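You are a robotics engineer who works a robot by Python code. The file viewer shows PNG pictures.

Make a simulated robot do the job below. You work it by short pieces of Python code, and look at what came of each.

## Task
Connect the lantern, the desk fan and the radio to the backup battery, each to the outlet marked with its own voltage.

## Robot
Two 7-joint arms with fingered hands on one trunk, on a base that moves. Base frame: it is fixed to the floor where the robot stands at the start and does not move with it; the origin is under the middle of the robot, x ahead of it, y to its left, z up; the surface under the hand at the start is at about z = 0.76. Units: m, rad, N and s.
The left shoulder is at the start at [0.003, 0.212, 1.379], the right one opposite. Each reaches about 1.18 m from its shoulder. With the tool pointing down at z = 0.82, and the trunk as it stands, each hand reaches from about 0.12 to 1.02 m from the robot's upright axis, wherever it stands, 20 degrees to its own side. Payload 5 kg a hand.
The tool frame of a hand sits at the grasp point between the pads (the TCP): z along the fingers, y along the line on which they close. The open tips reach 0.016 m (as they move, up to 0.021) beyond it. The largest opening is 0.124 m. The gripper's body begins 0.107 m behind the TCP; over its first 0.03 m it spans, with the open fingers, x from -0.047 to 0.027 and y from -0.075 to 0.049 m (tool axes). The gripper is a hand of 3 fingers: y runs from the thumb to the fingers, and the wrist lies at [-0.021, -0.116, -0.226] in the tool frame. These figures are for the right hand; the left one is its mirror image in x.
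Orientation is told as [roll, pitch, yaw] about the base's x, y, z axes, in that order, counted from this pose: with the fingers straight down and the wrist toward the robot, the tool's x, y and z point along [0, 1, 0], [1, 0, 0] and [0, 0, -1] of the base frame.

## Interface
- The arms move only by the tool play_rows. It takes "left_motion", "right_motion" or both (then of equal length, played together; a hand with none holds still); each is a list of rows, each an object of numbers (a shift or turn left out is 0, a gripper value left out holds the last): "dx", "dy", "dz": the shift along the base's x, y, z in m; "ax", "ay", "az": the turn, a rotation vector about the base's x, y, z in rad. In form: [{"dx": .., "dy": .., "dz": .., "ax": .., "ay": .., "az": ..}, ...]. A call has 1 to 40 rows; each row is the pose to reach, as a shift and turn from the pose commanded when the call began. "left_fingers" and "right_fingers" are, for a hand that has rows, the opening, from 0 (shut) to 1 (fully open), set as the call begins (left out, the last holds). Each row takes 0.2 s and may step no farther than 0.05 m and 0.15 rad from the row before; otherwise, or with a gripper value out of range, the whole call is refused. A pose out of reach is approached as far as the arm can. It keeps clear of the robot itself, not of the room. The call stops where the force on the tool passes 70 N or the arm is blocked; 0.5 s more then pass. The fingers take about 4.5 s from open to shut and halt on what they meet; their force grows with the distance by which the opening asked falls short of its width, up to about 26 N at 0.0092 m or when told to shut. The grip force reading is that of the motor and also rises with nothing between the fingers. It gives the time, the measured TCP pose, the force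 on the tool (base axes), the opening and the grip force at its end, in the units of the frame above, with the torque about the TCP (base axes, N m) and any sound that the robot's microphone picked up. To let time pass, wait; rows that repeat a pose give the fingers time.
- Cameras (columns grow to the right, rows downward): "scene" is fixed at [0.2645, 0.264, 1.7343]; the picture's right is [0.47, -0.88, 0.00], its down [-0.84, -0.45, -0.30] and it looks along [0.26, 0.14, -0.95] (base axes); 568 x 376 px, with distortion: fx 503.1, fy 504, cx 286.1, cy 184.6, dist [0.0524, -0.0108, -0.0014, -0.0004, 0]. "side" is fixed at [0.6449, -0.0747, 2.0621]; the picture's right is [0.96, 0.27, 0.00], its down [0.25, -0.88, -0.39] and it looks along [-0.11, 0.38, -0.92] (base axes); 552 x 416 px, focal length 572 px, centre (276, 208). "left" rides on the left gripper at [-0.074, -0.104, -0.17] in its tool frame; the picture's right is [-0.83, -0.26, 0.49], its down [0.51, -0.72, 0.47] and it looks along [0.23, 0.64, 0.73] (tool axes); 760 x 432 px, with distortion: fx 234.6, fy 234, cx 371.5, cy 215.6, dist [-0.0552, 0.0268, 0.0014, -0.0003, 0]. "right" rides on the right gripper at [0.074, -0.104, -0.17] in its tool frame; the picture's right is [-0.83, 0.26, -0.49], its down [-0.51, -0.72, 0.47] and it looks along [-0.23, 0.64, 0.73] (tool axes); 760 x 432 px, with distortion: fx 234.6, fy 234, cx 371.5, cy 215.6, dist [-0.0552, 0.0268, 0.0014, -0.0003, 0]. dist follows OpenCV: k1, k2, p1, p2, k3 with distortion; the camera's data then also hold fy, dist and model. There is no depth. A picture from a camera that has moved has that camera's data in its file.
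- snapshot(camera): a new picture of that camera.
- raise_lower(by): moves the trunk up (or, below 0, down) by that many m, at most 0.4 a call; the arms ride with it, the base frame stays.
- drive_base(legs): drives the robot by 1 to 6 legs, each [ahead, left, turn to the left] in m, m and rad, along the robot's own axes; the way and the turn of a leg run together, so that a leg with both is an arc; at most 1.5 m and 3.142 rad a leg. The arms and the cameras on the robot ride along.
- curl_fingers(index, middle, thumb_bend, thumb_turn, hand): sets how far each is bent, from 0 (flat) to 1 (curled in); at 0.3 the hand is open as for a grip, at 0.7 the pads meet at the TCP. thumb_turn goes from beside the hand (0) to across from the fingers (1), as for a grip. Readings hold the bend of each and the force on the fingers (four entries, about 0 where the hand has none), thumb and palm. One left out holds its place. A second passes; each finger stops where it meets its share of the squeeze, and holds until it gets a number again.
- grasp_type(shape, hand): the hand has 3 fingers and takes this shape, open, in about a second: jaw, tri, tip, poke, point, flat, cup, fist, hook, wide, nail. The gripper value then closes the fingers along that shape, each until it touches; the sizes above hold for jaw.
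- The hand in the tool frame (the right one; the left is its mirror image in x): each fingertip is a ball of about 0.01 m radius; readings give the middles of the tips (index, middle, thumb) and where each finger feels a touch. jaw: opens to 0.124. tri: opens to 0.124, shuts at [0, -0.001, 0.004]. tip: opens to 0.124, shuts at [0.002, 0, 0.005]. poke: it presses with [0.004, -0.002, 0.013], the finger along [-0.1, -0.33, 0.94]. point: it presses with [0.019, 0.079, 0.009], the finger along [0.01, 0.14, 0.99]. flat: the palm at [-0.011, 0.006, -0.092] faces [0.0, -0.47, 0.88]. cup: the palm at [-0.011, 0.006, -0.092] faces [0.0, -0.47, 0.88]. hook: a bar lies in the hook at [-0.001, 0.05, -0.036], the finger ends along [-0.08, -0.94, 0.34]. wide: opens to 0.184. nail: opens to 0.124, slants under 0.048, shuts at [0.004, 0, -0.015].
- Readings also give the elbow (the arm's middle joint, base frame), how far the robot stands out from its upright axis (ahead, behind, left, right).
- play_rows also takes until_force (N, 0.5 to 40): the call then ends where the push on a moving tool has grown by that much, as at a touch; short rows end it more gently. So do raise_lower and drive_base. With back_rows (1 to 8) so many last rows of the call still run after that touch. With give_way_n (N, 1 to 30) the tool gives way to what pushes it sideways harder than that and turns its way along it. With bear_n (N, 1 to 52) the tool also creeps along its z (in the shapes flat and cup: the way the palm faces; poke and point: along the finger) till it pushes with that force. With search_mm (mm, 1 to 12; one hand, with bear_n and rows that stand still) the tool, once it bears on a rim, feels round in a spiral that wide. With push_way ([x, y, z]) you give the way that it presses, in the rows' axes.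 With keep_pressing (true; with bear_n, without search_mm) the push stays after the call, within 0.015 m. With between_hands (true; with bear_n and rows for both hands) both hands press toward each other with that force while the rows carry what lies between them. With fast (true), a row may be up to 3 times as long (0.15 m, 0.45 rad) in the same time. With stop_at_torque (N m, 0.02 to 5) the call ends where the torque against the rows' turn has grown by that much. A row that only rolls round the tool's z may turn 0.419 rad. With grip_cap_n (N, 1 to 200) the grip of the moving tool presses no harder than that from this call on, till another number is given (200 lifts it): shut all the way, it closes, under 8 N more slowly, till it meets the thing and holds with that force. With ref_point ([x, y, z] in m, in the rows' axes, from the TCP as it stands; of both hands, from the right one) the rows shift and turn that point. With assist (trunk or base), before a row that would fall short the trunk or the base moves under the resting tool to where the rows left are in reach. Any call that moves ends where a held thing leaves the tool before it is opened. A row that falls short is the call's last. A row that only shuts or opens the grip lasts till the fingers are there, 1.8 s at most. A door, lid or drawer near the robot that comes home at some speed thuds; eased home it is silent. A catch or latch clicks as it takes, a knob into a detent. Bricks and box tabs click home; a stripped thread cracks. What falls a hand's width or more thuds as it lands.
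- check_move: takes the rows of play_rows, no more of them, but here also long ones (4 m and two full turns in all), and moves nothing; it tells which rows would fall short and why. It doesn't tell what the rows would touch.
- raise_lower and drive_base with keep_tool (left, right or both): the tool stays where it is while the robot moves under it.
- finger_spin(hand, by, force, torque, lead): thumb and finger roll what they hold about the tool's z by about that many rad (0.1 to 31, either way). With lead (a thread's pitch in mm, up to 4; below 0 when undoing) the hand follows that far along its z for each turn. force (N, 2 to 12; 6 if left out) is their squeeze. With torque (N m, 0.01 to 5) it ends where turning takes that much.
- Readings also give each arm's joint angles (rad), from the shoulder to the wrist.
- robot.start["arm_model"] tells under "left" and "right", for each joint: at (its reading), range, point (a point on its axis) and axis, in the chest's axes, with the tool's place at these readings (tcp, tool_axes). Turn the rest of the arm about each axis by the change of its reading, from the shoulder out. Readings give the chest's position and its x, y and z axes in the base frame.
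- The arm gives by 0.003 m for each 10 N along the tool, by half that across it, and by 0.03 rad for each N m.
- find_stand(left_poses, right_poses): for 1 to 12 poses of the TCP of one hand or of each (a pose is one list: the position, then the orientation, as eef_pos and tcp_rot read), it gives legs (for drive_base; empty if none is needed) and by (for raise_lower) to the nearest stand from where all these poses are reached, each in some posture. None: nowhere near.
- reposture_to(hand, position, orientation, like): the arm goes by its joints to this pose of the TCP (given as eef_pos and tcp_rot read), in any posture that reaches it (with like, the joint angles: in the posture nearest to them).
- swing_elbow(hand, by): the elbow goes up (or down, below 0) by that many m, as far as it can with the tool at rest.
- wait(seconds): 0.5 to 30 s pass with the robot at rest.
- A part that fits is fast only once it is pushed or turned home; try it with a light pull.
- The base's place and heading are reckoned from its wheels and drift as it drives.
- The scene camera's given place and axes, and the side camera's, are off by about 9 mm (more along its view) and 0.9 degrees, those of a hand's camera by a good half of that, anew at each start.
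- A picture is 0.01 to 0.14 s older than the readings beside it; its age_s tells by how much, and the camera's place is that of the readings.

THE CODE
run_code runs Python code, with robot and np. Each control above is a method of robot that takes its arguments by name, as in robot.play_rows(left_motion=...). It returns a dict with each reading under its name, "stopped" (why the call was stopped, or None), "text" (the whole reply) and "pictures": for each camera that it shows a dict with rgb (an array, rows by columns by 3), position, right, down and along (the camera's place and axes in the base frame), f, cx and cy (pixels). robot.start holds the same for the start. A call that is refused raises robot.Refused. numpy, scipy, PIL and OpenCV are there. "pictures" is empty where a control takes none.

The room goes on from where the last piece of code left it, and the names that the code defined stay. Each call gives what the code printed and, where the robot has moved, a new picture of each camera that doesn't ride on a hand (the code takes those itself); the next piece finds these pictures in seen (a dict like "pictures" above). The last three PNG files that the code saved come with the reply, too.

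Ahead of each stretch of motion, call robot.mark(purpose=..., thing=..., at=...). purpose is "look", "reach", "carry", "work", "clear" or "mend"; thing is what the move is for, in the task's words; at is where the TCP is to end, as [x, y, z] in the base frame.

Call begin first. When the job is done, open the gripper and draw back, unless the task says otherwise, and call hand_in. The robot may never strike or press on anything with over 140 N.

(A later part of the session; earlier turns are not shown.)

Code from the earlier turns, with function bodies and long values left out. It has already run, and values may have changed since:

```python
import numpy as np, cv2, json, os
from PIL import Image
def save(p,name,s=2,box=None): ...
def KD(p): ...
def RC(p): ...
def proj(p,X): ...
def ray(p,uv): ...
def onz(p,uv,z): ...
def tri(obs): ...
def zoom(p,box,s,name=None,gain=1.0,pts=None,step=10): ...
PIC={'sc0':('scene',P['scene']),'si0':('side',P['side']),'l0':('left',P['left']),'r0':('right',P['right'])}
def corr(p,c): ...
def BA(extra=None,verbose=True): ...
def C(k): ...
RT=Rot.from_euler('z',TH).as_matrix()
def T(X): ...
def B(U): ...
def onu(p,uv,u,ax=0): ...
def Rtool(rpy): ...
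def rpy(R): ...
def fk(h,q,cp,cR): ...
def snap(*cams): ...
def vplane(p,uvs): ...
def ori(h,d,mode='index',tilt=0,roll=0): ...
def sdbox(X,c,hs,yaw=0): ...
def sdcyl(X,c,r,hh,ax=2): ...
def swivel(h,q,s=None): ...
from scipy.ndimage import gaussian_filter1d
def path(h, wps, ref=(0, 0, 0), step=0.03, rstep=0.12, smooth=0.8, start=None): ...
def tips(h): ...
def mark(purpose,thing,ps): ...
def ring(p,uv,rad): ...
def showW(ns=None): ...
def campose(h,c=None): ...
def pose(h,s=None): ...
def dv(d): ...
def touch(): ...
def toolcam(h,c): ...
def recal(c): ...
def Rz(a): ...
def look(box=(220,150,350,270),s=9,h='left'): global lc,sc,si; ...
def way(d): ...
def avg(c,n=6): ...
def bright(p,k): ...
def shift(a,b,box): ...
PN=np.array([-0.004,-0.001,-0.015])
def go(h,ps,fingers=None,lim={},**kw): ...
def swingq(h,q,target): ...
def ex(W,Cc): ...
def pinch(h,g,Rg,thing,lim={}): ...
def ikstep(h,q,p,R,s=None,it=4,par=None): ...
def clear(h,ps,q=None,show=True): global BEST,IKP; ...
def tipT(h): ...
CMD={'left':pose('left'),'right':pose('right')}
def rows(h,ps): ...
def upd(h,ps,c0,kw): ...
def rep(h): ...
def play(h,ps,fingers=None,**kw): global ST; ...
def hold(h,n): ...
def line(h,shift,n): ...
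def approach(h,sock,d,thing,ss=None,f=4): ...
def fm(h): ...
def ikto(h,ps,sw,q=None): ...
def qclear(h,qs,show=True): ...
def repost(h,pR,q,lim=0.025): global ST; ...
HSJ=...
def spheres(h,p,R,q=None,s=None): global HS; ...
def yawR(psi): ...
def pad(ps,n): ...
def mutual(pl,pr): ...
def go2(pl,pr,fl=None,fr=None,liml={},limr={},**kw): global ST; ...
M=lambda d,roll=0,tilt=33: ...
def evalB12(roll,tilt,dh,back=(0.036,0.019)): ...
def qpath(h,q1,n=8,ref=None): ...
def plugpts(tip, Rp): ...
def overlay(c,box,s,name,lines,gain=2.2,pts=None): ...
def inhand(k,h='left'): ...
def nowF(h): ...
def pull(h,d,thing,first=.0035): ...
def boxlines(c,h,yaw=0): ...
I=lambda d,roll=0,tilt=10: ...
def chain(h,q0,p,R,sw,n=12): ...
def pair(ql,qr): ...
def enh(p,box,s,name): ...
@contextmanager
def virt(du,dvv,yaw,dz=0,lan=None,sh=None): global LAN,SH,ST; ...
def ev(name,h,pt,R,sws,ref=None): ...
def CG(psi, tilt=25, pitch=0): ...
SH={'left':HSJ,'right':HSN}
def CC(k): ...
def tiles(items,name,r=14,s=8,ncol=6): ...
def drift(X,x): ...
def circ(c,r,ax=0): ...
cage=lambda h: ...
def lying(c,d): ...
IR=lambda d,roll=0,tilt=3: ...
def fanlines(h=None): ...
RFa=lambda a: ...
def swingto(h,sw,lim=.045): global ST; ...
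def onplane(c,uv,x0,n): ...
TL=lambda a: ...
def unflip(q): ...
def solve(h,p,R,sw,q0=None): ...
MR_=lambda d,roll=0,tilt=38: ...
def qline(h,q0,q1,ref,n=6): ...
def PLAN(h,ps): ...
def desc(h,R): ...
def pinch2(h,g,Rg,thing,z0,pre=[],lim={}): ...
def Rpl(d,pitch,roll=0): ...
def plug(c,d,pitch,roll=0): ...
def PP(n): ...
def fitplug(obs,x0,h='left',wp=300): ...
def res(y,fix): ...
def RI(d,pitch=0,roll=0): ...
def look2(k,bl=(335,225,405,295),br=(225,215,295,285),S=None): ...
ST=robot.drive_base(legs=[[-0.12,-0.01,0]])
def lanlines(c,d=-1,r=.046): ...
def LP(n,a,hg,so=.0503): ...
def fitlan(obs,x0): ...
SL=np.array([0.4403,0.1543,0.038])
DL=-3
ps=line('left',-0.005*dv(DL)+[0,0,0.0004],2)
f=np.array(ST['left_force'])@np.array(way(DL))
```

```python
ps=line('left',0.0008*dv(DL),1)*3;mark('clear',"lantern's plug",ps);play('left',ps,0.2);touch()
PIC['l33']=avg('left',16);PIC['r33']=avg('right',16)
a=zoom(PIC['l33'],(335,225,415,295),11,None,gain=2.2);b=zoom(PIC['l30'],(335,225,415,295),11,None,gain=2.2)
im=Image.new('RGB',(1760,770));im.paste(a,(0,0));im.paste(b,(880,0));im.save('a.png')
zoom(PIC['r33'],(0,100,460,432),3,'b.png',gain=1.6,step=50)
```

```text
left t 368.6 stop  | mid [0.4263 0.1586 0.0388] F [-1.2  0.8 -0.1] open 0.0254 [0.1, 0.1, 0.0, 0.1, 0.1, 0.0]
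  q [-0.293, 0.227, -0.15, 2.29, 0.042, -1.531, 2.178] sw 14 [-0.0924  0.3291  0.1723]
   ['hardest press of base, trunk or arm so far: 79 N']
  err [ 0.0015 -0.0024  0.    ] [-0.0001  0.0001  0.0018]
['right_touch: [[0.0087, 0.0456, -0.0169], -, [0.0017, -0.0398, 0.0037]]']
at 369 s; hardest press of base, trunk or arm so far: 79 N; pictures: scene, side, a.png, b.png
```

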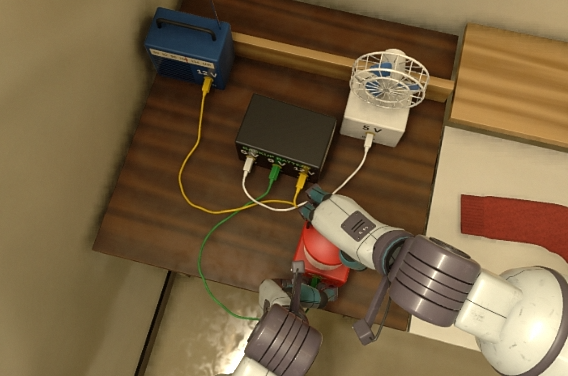

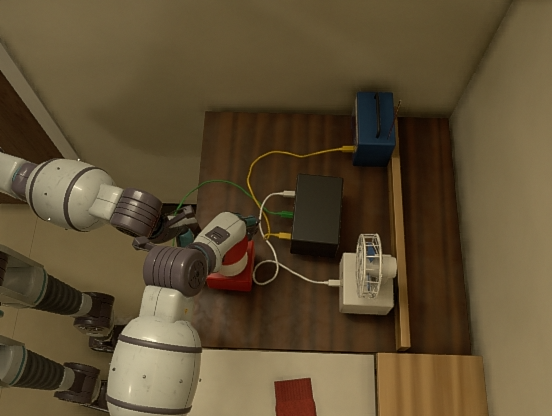

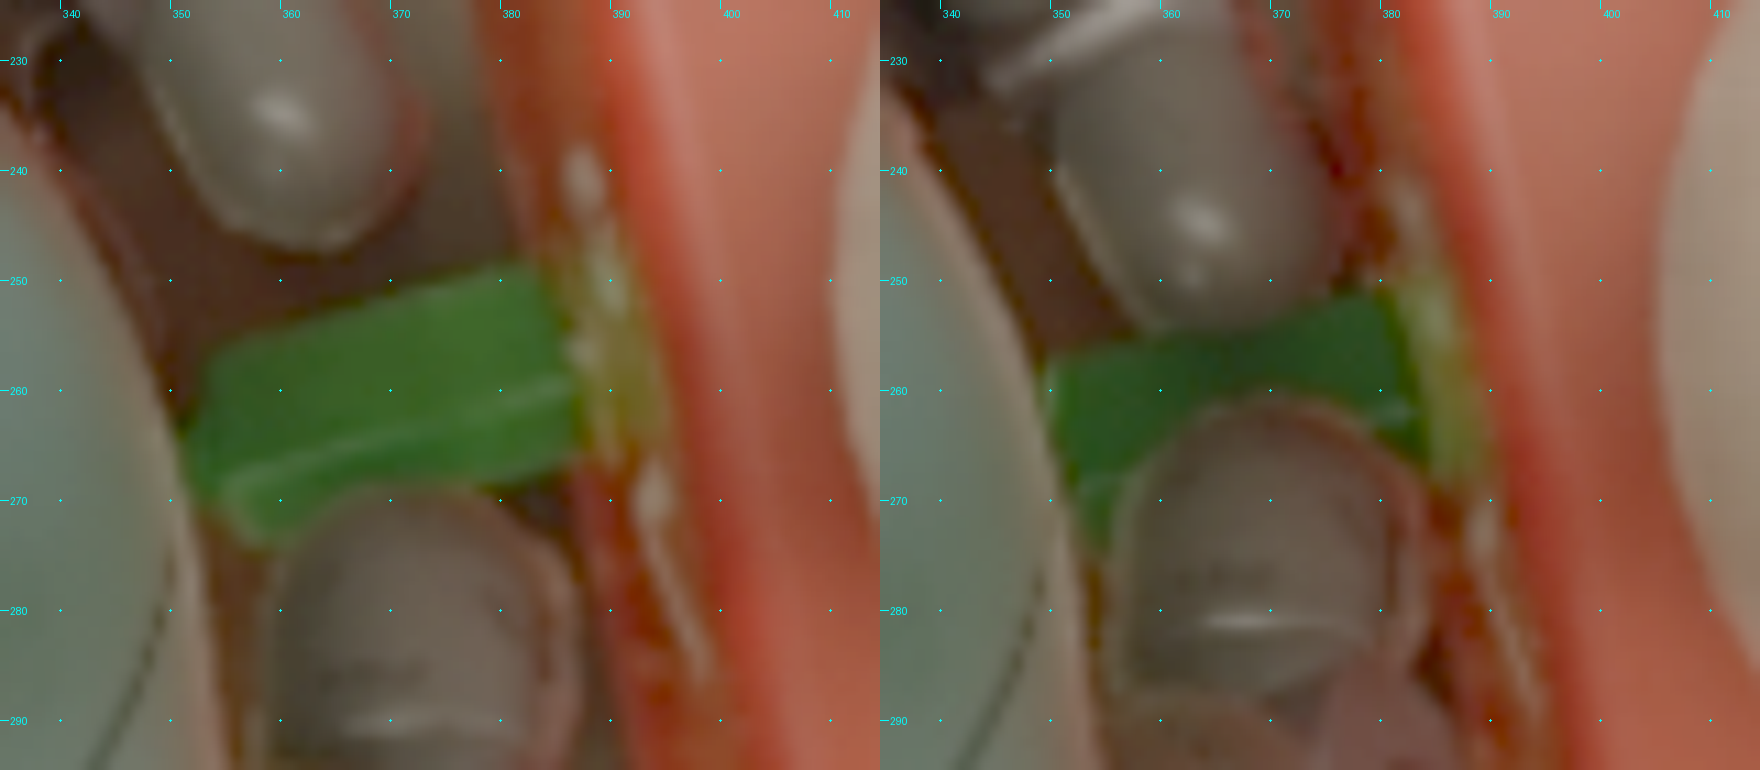

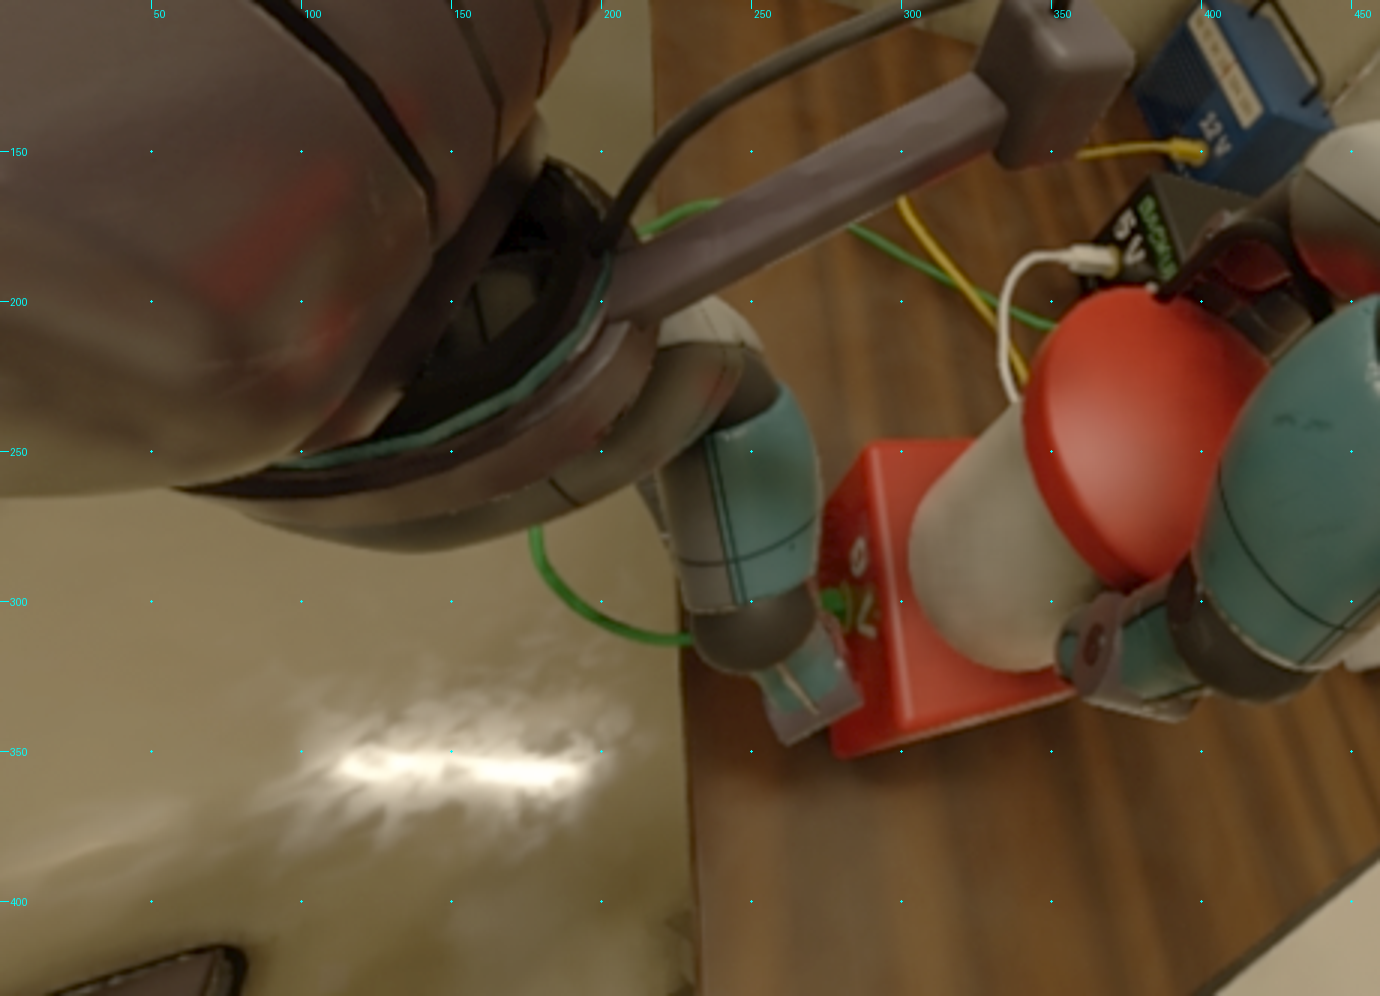

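```python
from scipy.ndimage import map_coordinates
def prof(c,z,lat,ss,f):
    a=f(c['f32']);out=[]
    for s in ss:
        uv=proj(c,np.array([B(np.r_[SL[:2],z]+s*dv(DL)+l*dv(DL+90)) for l in lat]))
        out.append(map_coordinates(a,[uv[:,1],uv[:,0]],order=3).mean())
    return np.array(out)
ss=np.arange(-.008,.012,.0001)
ims=[]
for k in ('l28','l29','l30','l31','l32','l33'):
    c=PIC[k]
    g=prof(c,.043,np.linspace(-.003,.004,8),ss,lambda a:a[...,0]);i=np.argmax(np.gradient(gaussian_filter1d(g,3))*(ss<.003))
    s2=np.arange(.005,.025,.0001);t=prof(c,.081,np.linspace(-.004,.004,9),s2,lambda a:a[...,1]);j=np.argmax(np.gradient(gaussian_filter1d(t,3))*(s2>.009))
    s3=np.arange(-.002,.010,.0001);h=prof(c,.079,np.linspace(-.03,.03,25),s3,lambda a:a[...,2]);m=np.argmax(h)
    print(k,'plug front %.4f glass %.4f edge %.4f  diff %.4f %.4f'%(ss[i],s2[j],s3[m],s2[j]-ss[i],s3[m]-ss[i]))
    ims.append(zoom(c,(370,240,405,275),16,None,gain=2))
im=Image.new('RGB',(1680,1120))
for n,a in enumerate(ims):im.paste(a,(n%3*560,n//3*560))
im.save('a.png')
```

```text
l28 plug front 0.0013 glass 0.0127 edge 0.0068  diff 0.0114 0.0055
l29 plug front -0.0015 glass 0.0116 edge 0.0058  diff 0.0131 0.0073
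l30 plug front 0.0015 glass 0.0127 edge 0.0068  diff 0.0112 0.0053
l31 plug front 0.0018 glass 0.0134 edge 0.0077  diff 0.0116 0.0059
l32 plug front 0.0014 glass 0.0131 edge 0.0074  diff 0.0117 0.0060
l33 plug front 0.0015 glass 0.0133 edge 0.0076  diff 0.0118 0.0061
at 369 s; hardest press of base, trunk or arm so far: 79 N; pictures: a.png
```

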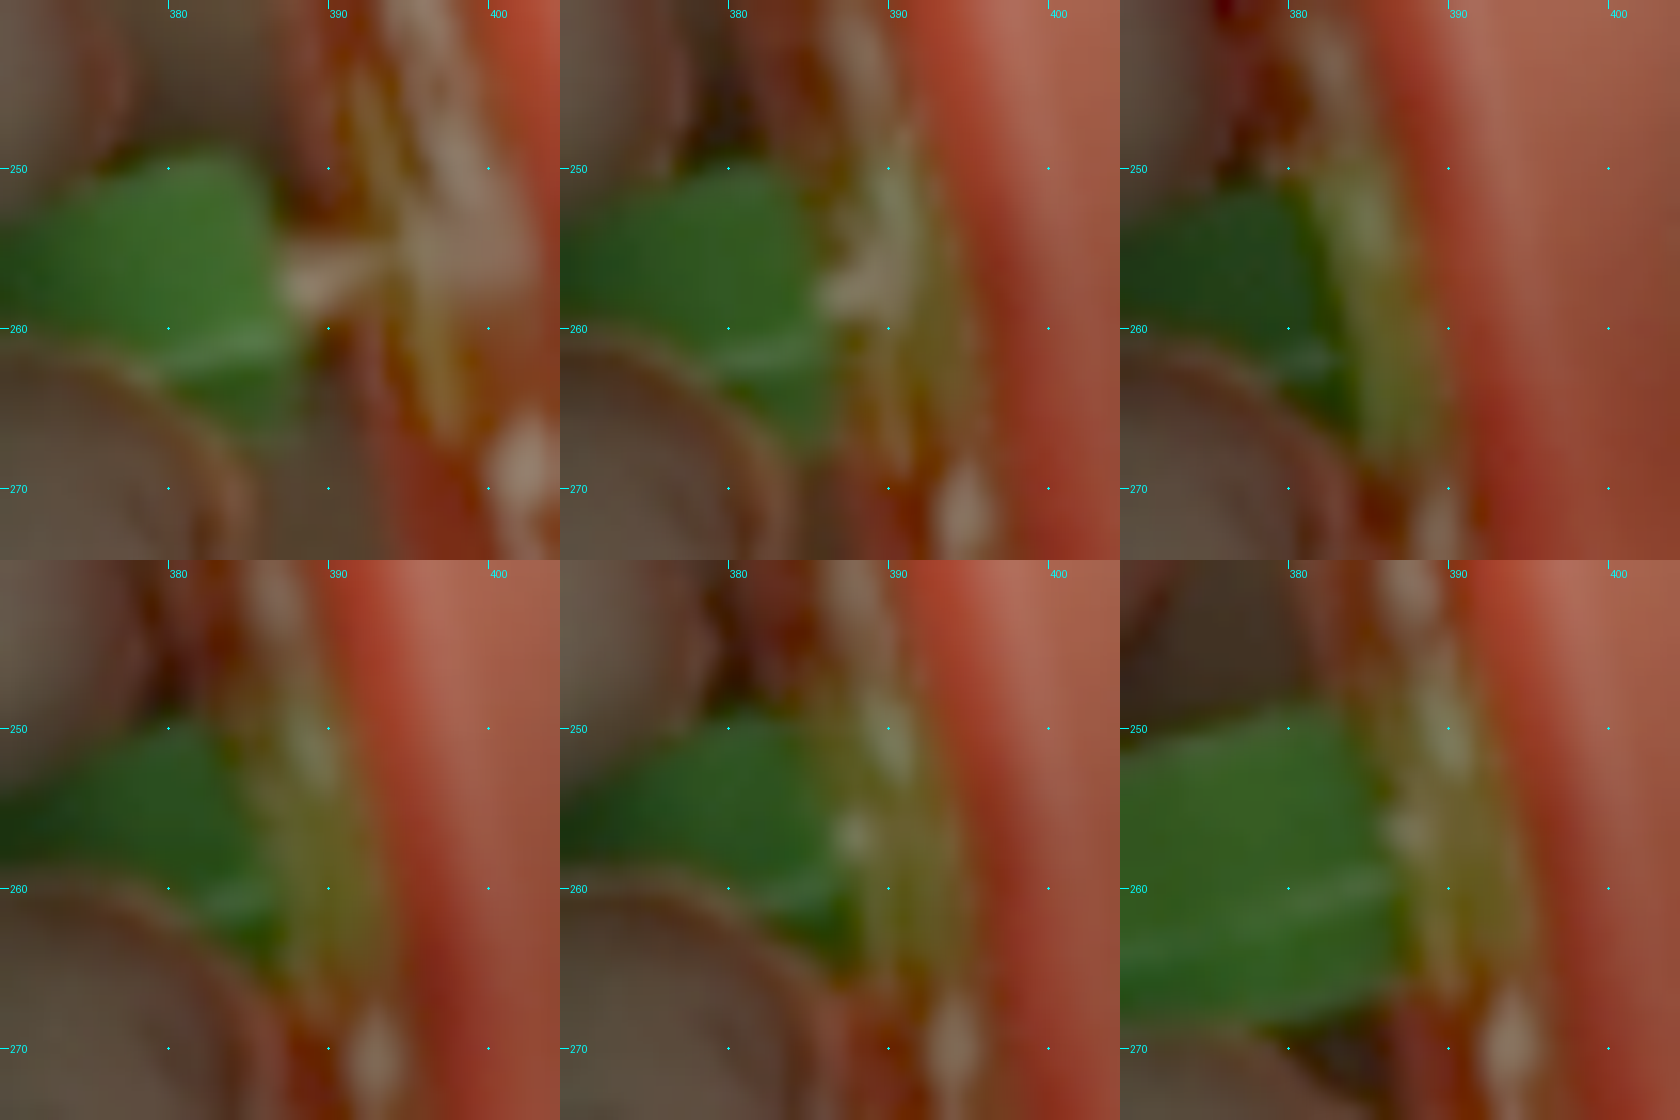

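```python
p,R=pose('left');m=T(p+R@PN);ax=-(RT.T@R[:,2]);print(ax)
pl=path('left',[(m+ax*0.03,R),(m+ax*0.06+[0,0.02,0.02],I(-12,32,22)),([0.385,0.27,0.15],I(-35,20,15))],ref=PN,step=0.014,rstep=0.07)
p,Rr_=pose('right');CMD['right']=(p-[0,0,0.011],Rr_)
pr=[(p+[0,0,z],Rr_) for z in np.minimum(-0.006+0.0012*np.arange(len(pl)),0.002)]
mark('clear',"lantern's plug",pl)
go2(pl,pr,fl=0.25,fr=1.0,liml=dict(lan=0.002),limr=dict(lan=-1));touch()
PIC['l34']=avg('left');PIC['r34']=avg('right')
zoom(PIC['l34'],(0,0,760,432),2,'a.png',gain=1.6,step=50);zoom(PIC['r34'],(0,0,760,432),2,'b.png',gain=1.6,step=50)
```

```text
[-0.4054  0.5841  0.7032]
15 rows {'wall': (-0.012, 'elbow', 14), 'table': (0.016, 'mpip', 0), 'lan': (0.007, 'itip', 0), 'other': (0.044, 'cam', 0)} q [-0.35  0.71 -0.01  2.53  0.32 -1.66  1.71] sw 53 [-0.0518  0.5369  0.2754] j6min -1.67
15 rows {'wall': (-0.011, 'elbow', 14), 'table': (0.016, 'mpip', 0), 'lan': (0.007, 'itip', 0), 'other': (0.044, 'cam', 0)} q [-0.35  0.71 -0.01  2.53  0.32 -1.66  1.7 ] sw 53 [-0.0522  0.5361  0.2748] j6min -1.66
Traceback (most recent call last):
  File "code213", line 6, in <module>
    go2(pl,pr,fl=0.25,fr=1.0,liml=dict(lan=0.002),limr=dict(lan=-1));touch()
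    ~~~^^^^^^^^^^^^^^^^^^^^^^^^^^^^^^^^^^^^^^^^^^^^^^^^^^^^^^^^^^^^^
  File "code64", line 15, in go2
    if k!='other' and v[0]<lim.get(k,{'wall':.03}.get(k,.008)): raise RuntimeError('too near: %s %s %s'%(h,k,v))
                                                                ^^^^^^^^^^^^^^^^^^^^^^^^^^^^^^^^^^^^^^^^^^^^^^^^
RuntimeError: too near: left wall (-0.012, 'elbow', 14)
at 369 s; hardest press of base, trunk or arm so far: 79 N; pictures: none, as the robot has not moved
```

```python
p,R=pose('left');m=T(p+R@PN)
for end,Re in (([0.39,0.235,0.11],R),([0.39,0.25,0.11],I(-5,20,18)),([0.40,0.27,0.12],I(-8,12,12)),([0.39,0.27,0.12],I(-15,8,8))):
    pl=path('left',[(m+ax*0.035,R),(end,Re)],ref=PN,step=0.012,rstep=0.06);clear('left',pl)
```

```text
11 rows {'table': (0.015, 'mpip', 0), 'lan': (0.007, 'itip', 0), 'other': (0.043, 'cam', 0)} q [-0.4   0.33  0.05  2.47  0.24 -1.61  2.14] sw 29 [-0.1265  0.3856  0.2043] j6min -1.61
11 rows {'table': (0.015, 'mpip', 0), 'lan': (0.007, 'itip', 0), 'other': (0.043, 'cam', 0)} q [-0.4   0.38  0.03  2.47  0.25 -1.6   2.19] sw 32 [-0.1216  0.4068  0.2117] j6min -1.60
12 rows {'table': (0.015, 'mpip', 0), 'lan': (0.007, 'itip', 0), 'other': (0.043, 'cam', 0)} q [-0.29  0.43 -0.14  2.47 -0.05 -1.82  2.04] sw 30 [-0.0732  0.4212  0.2008] j6min -1.82
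12 rows {'table': (0.015, 'mpip', 0), 'lan': (0.007, 'itip', 0), 'other': (0.043, 'cam', 0)} q [-0.29  0.49 -0.17  2.47 -0.02 -1.83  2.1 ] sw 33 [-0.0636  0.4424  0.2091] j6min -1.83
14 rows {'table': (0.015, 'mpip', 0), 'lan': (0.007, 'itip', 0), 'other': (0.037, 'wrist', 11)} q [-0.2   0.51 -0.21  2.44 -0.08 -1.97  1.96] sw 34 [-0.0252  0.4481  0.2031] j6min -1.97
14 rows {'wall': (0.057, 'elbow', 13), 'table': (0.015, 'mpip', 0), 'lan': (0.007, 'itip', 0), 'other': (0.037, 'wrist', 11)} q [-0.18  0.56 -0.24  2.44 -0.04 -1.97  2.02] sw 37 [-0.0144  0.4683  0.2132] j6min -1.97
16 rows {'wall': (0.054, 'elbow', 15), 'table': (0.015, 'mpip', 0), 'lan': (0.007, 'itip', 0), 'other': (0.032, 'wrist', 15)} q [-0.18  0.57 -0.27  2.45 -0.1  -2.    1.87] sw 37 [-0.0137  0.4715  0.2151] j6min -2.00
16 rows {'wall': (0.037, 'elbow', 15), 'table': (0.015, 'mpip', 0), 'lan': (0.007, 'itip', 0), 'other': (0.032, 'wrist', 15)} q [-0.17  0.62 -0.3   2.45 -0.06 -2.    1.92] sw 40 [-0.0031  0.4879  0.2245] j6min -2.00
at 369 s; hardest press of base, trunk or arm so far: 79 N; pictures: none, as the robot has not moved
```

```python
pl=path('left',[(m+ax*0.035,R),([0.395,0.25,0.108],I(-5,22,18))],ref=PN,step=0.011,rstep=0.06)
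p,Rr_=pose('right');CMD['right']=(p-[0,0,0.011],Rr_)
pr=[(p+[0,0,z],Rr_) for z in np.minimum(-0.006+0.0012*np.arange(len(pl)),0.002)]
mark('clear',"lantern's plug",pl)
go2(pl,pr,fl=0.24,fr=1.0,liml=dict(lan=0.002),limr=dict(lan=-1));touch()
PIC['l34']=avg('left');PIC['r34']=avg('right')
zoom(PIC['l34'],(0,0,760,432),2,'a.png',gain=1.6,step=50);zoom(PIC['r34'],(0,0,760,432),2,'b.png',gain=1.6,step=50)
```

```text
13 rows {'table': (0.014, 'mpip', 0), 'lan': (0.007, 'itip', 0), 'other': (0.043, 'cam', 0)} q [-0.29  0.43 -0.12  2.46 -0.01 -1.81  2.04] sw 30 [-0.0719  0.4209  0.2002] j6min -1.81
13 rows {'table': (0.014, 'mpip', 0), 'lan': (0.007, 'itip', 0), 'other': (0.043, 'cam', 0)} q [-0.28  0.48 -0.15  2.46  0.02 -1.81  2.1 ] sw 33 [-0.0634  0.441   0.2083] j6min -1.81
13 rows {'lan': (-0.003, 'tip', 12), 'other': (0.04, 'palm', 1)} q [ 0.94  0.41 -1.35  2.07  0.54 -1.16  0.53] sw 59 [ 0.3422 -0.3943  0.3119] j6min -1.16
13 rows {'lan': (-0.003, 'tip', 12), 'other': (0.04, 'palm', 1)} q [ 0.93  0.41 -1.34  2.07  0.53 -1.17  0.52] sw 59 [ 0.3399 -0.3934  0.3088] j6min -1.17
mutual (0.041, 'wrist', 'cam', 0)
left t 372.4 stop  | mid [0.3937 0.2508 0.1104] F [0.2 0.5 0. ] open 0.0304 [0.1, 0.0, 0.0, 0.1, 0.1, 0.0]
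  q [-0.291, 0.426, -0.124, 2.464, -0.016, -1.812, 2.044] sw 30 [-0.0719  0.4192  0.1992]
   ['hardest press of base, trunk or arm so far: 79 N']
  err [-0.0005 -0.0002  0.0018] [-0.0003 -0.0034  0.0016]
right t 372.4 stop  | mid [0.4905 0.1465 0.1613] F [1.5 0.3 0.7] open 0.12 [1.2, 0.0, 0.1, 0.0, 0.1, 0.0]
  q [0.944, 0.419, -1.353, 2.084, 0.541, -1.164, 0.522] sw 60 [ 0.3423 -0.3967  0.3129]
   ['hardest press of base, trunk or arm so far: 79 N']
  err [-0.0016  0.0003  0.0018] [-0.0019 -0.0006  0.0055]
['right_touch: [[0.0165, 0.0336, -0.0745], -, -]']
at 372 s; hardest press of base, trunk or arm so far: 79 N; pictures: scene, side, a.png, b.png
```

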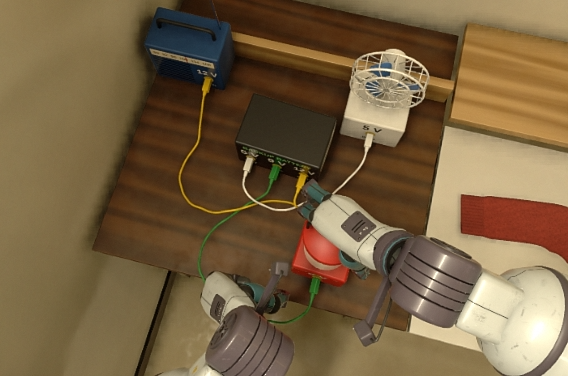

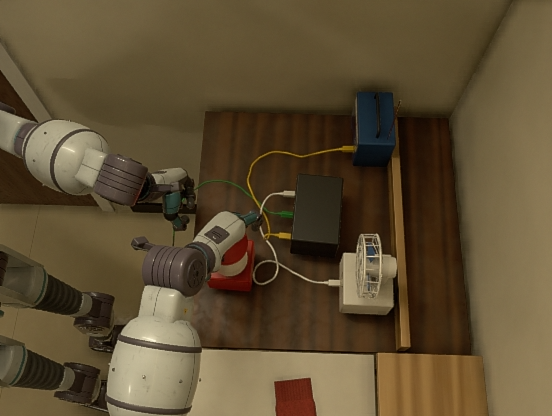

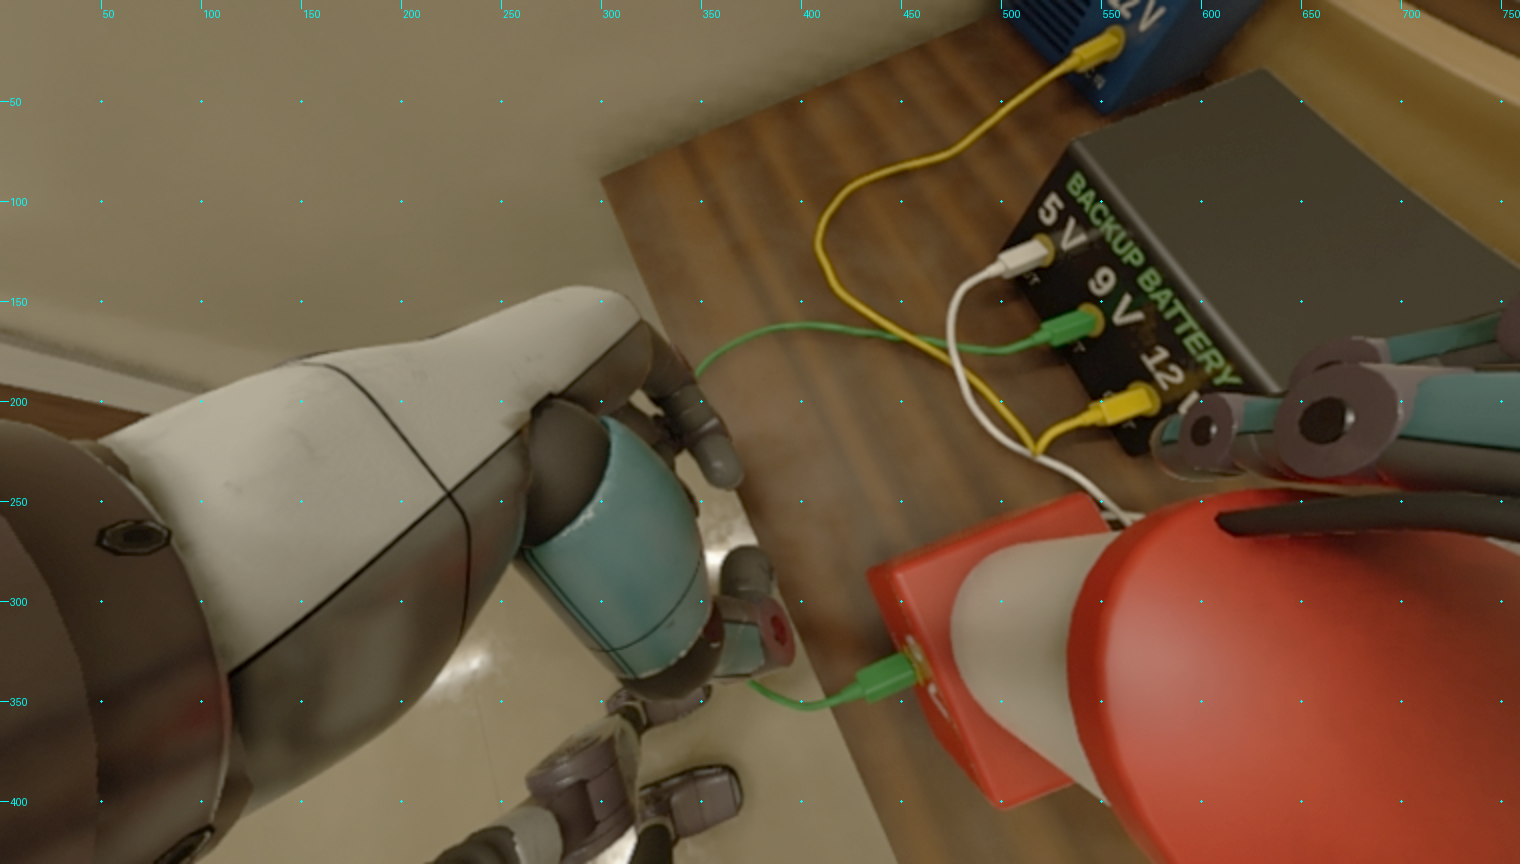

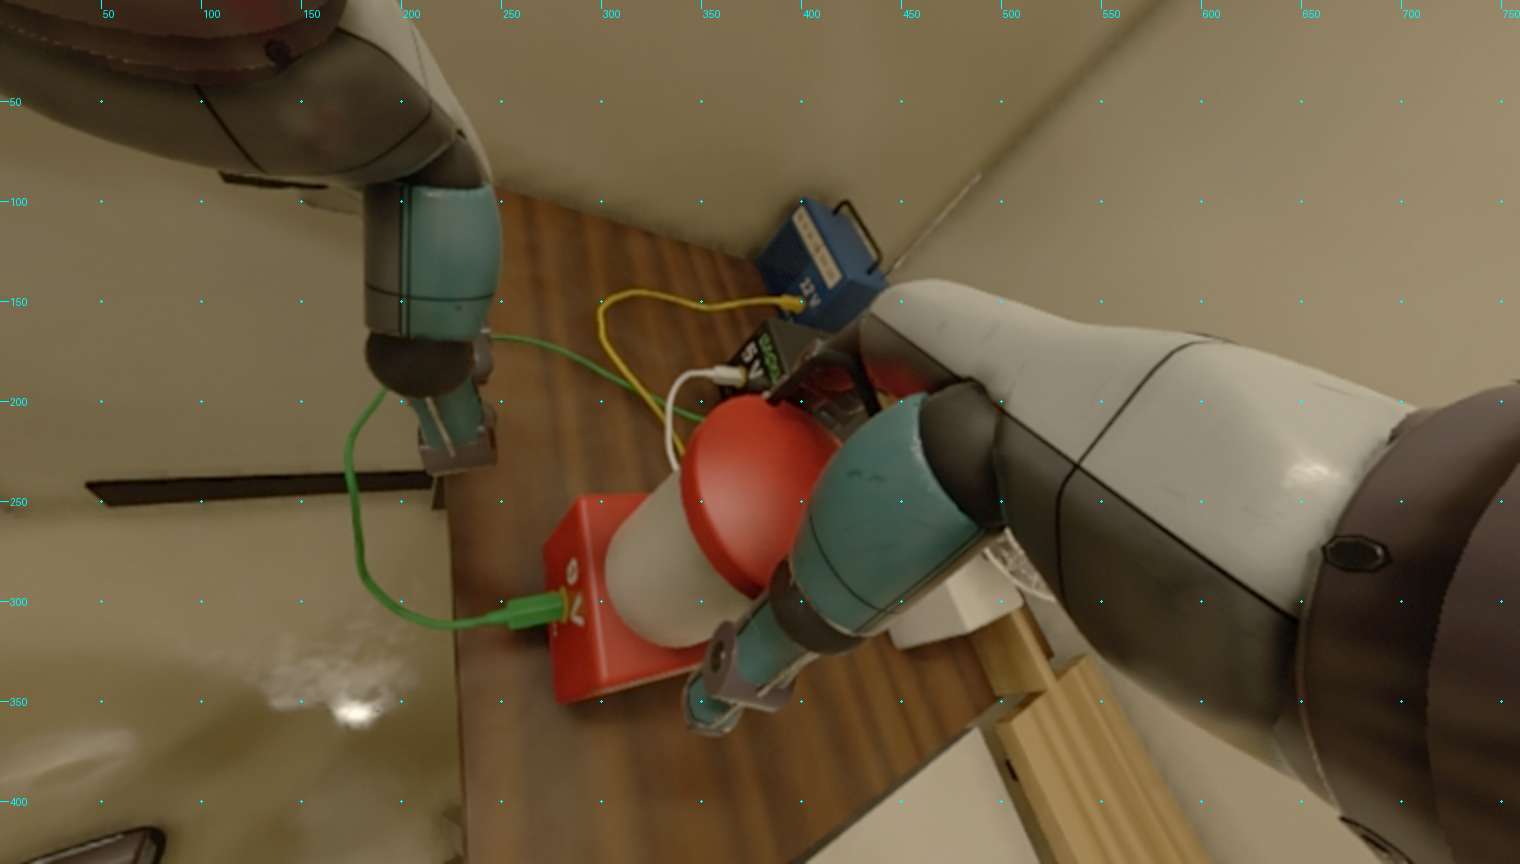

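```python
CMD['right']=pose('right');p,R=pose('right');m=T(p);SH['right']=HSJ;LAN=np.array([0.4925,0.1515,0])
pr=path('right',[(m+[0.002,0.001,0.02],R),(m+[0.0,0.001,0.125],R),([0.47,0.0,0.32],yawR(35))],step=0.016,rstep=0.08)
mark('clear','lantern',pr);go('right',pr,lim=dict(lan=-0.002));touch()
PIC['l35']=avg('left',10);PIC['r35']=avg('right',10);PIC['s35']=avg('side',16);PIC['c35']=avg('scene',16)
zoom(PIC['s35'],(160,80,410,330),5,'a.png',gain=1.7,step=50);zoom(PIC['c35'],(140,0,450,340),4,'b.png',gain=1.5,step=50)
```

```text
19 rows {'lan': (0.008, 'tip', 0), 'other': (0.057, 'cam', 0)} q [ 1.05  0.64 -1.11  2.42  0.76 -1.53  0.81] sw 63 [ 0.3312 -0.4938  0.387 ] j6min -1.53
19 rows {'lan': (0.008, 'tip', 0), 'other': (0.057, 'cam', 0)} q [ 0.89  0.56 -0.94  2.42  0.71 -1.65  0.69] sw 53 [ 0.3087 -0.4607  0.3262] j6min -1.65
right t 376.8 stop  | mid [ 0.4659 -0.0007  0.3169] F [-1.  -0.8  0.2] open 0.1222 [0.0, 0.1, 0.0, 0.0, 0.1, 0.0]
  q [1.054, 0.646, -1.105, 2.424, 0.763, -1.532, 0.81] sw 63 [ 0.331  -0.4943  0.3856]
   ['hardest press of base, trunk or arm so far: 79 N']
  err [ 0.0009 -0.0017  0.0004] [ 0.0007 -0.0015  0.0001]
[]
at 377 s; hardest press of base, trunk or arm so far: 79 N; pictures: scene, side, a.png, b.png
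```

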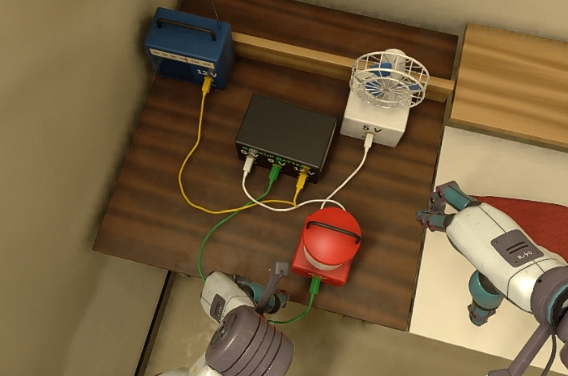

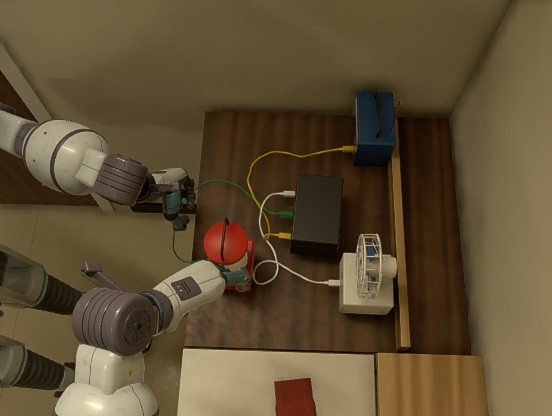

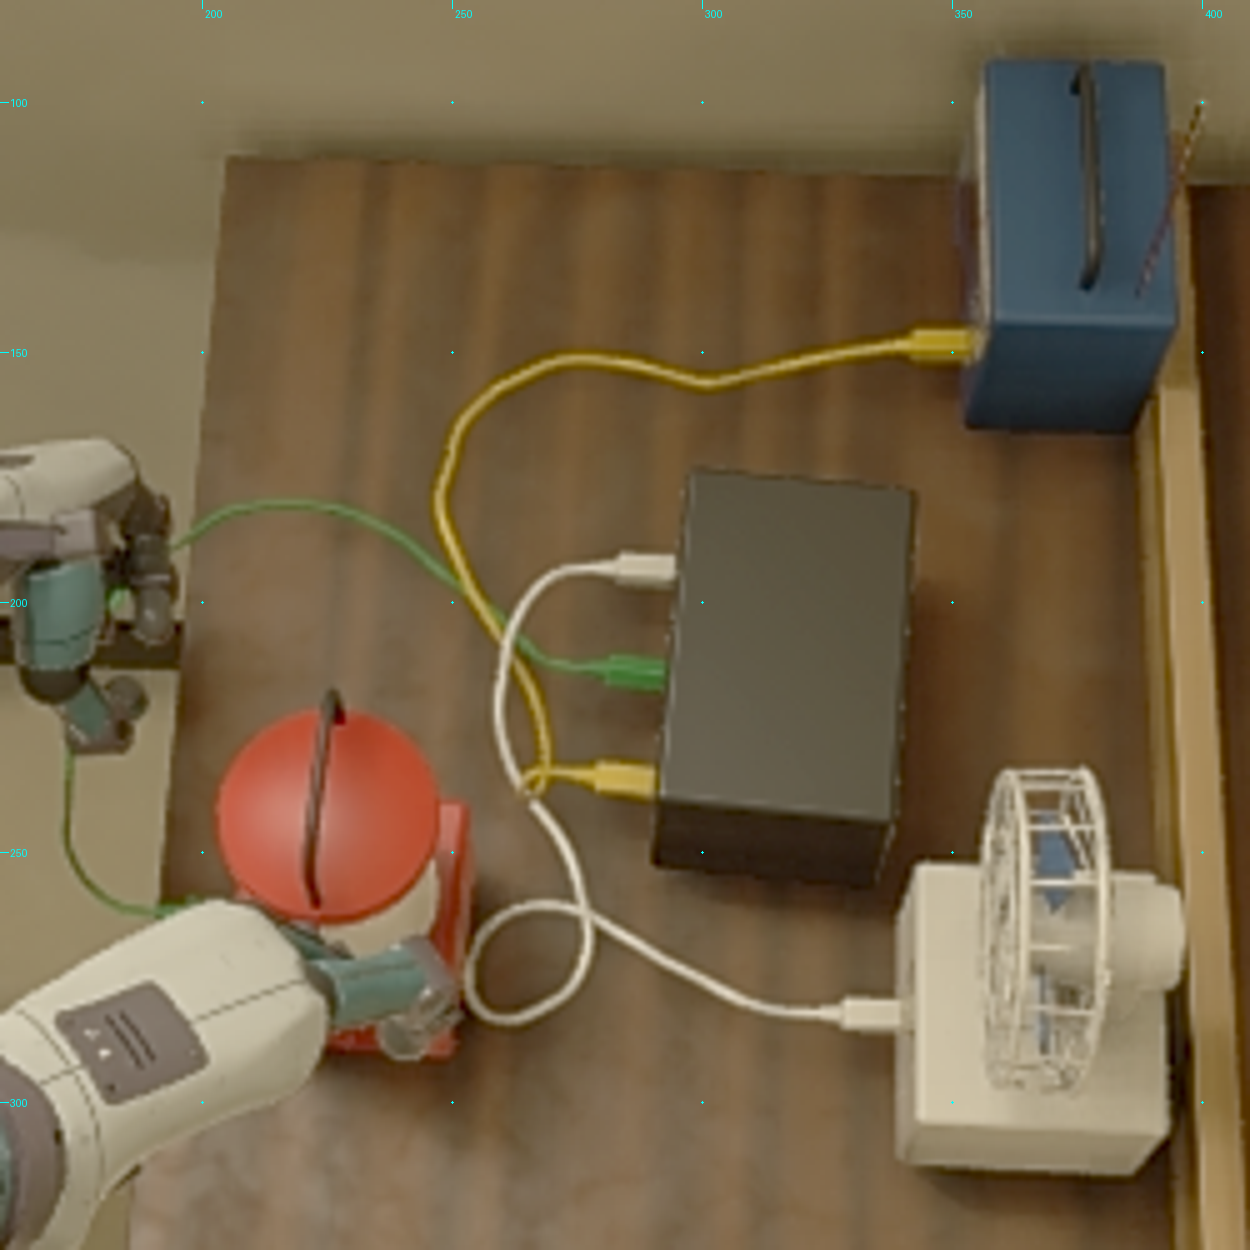

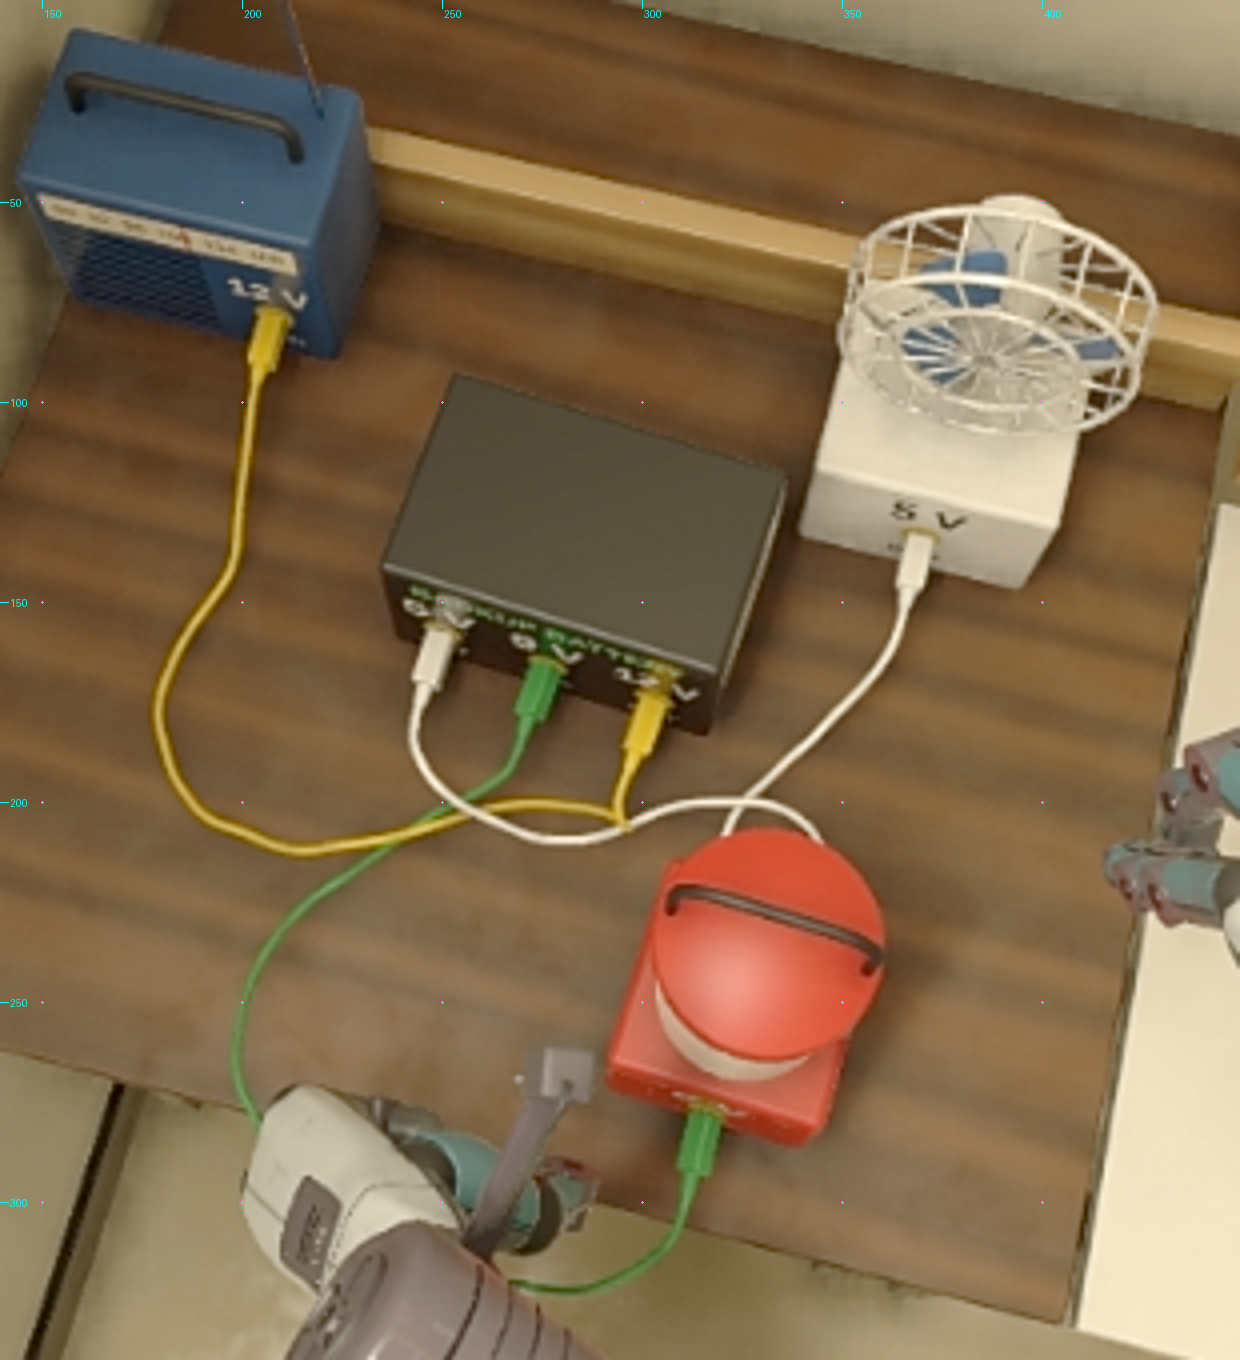

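```python
p0=robot.start['pictures']
a=zoom(p0['scene'],(80,0,480,340),2,None,gain=1.5,step=50);b=zoom(PIC['c35'],(80,0,480,340),2,None,gain=1.5,step=50)
c=zoom(p0['side'],(150,70,550,410),2,None,gain=1.5,step=50);d=zoom(PIC['s35'],(150,70,550,410),2,None,gain=1.5,step=50)
im=Image.new('RGB',(1600,1360));im.paste(a,(0,0));im.paste(b,(800,0));im.paste(c,(0,680));im.paste(d,(800,680));im.save('a.png')
ims=[zoom(PIC['s35'],(x-14,y-10,x+14,y+10),19,None,gain=2) for x,y in ((290,193),(288,214),(286,235),(349,148),(335,282))]+[zoom(PIC['c35'],(301,272,329,292),19,None,gain=2)]
im=Image.new('RGB',(1596,760))
for n,a in enumerate(ims):im.paste(a,(n%3*532,n//3*380))
im.save('b.png');zoom(PIC['l35'],(400,0,620,380),4,'c.png',gain=1.7,step=50)
```

```text
at 377 s; hardest press of base, trunk or arm so far: 79 N; pictures: a.png, b.png, c.png
```

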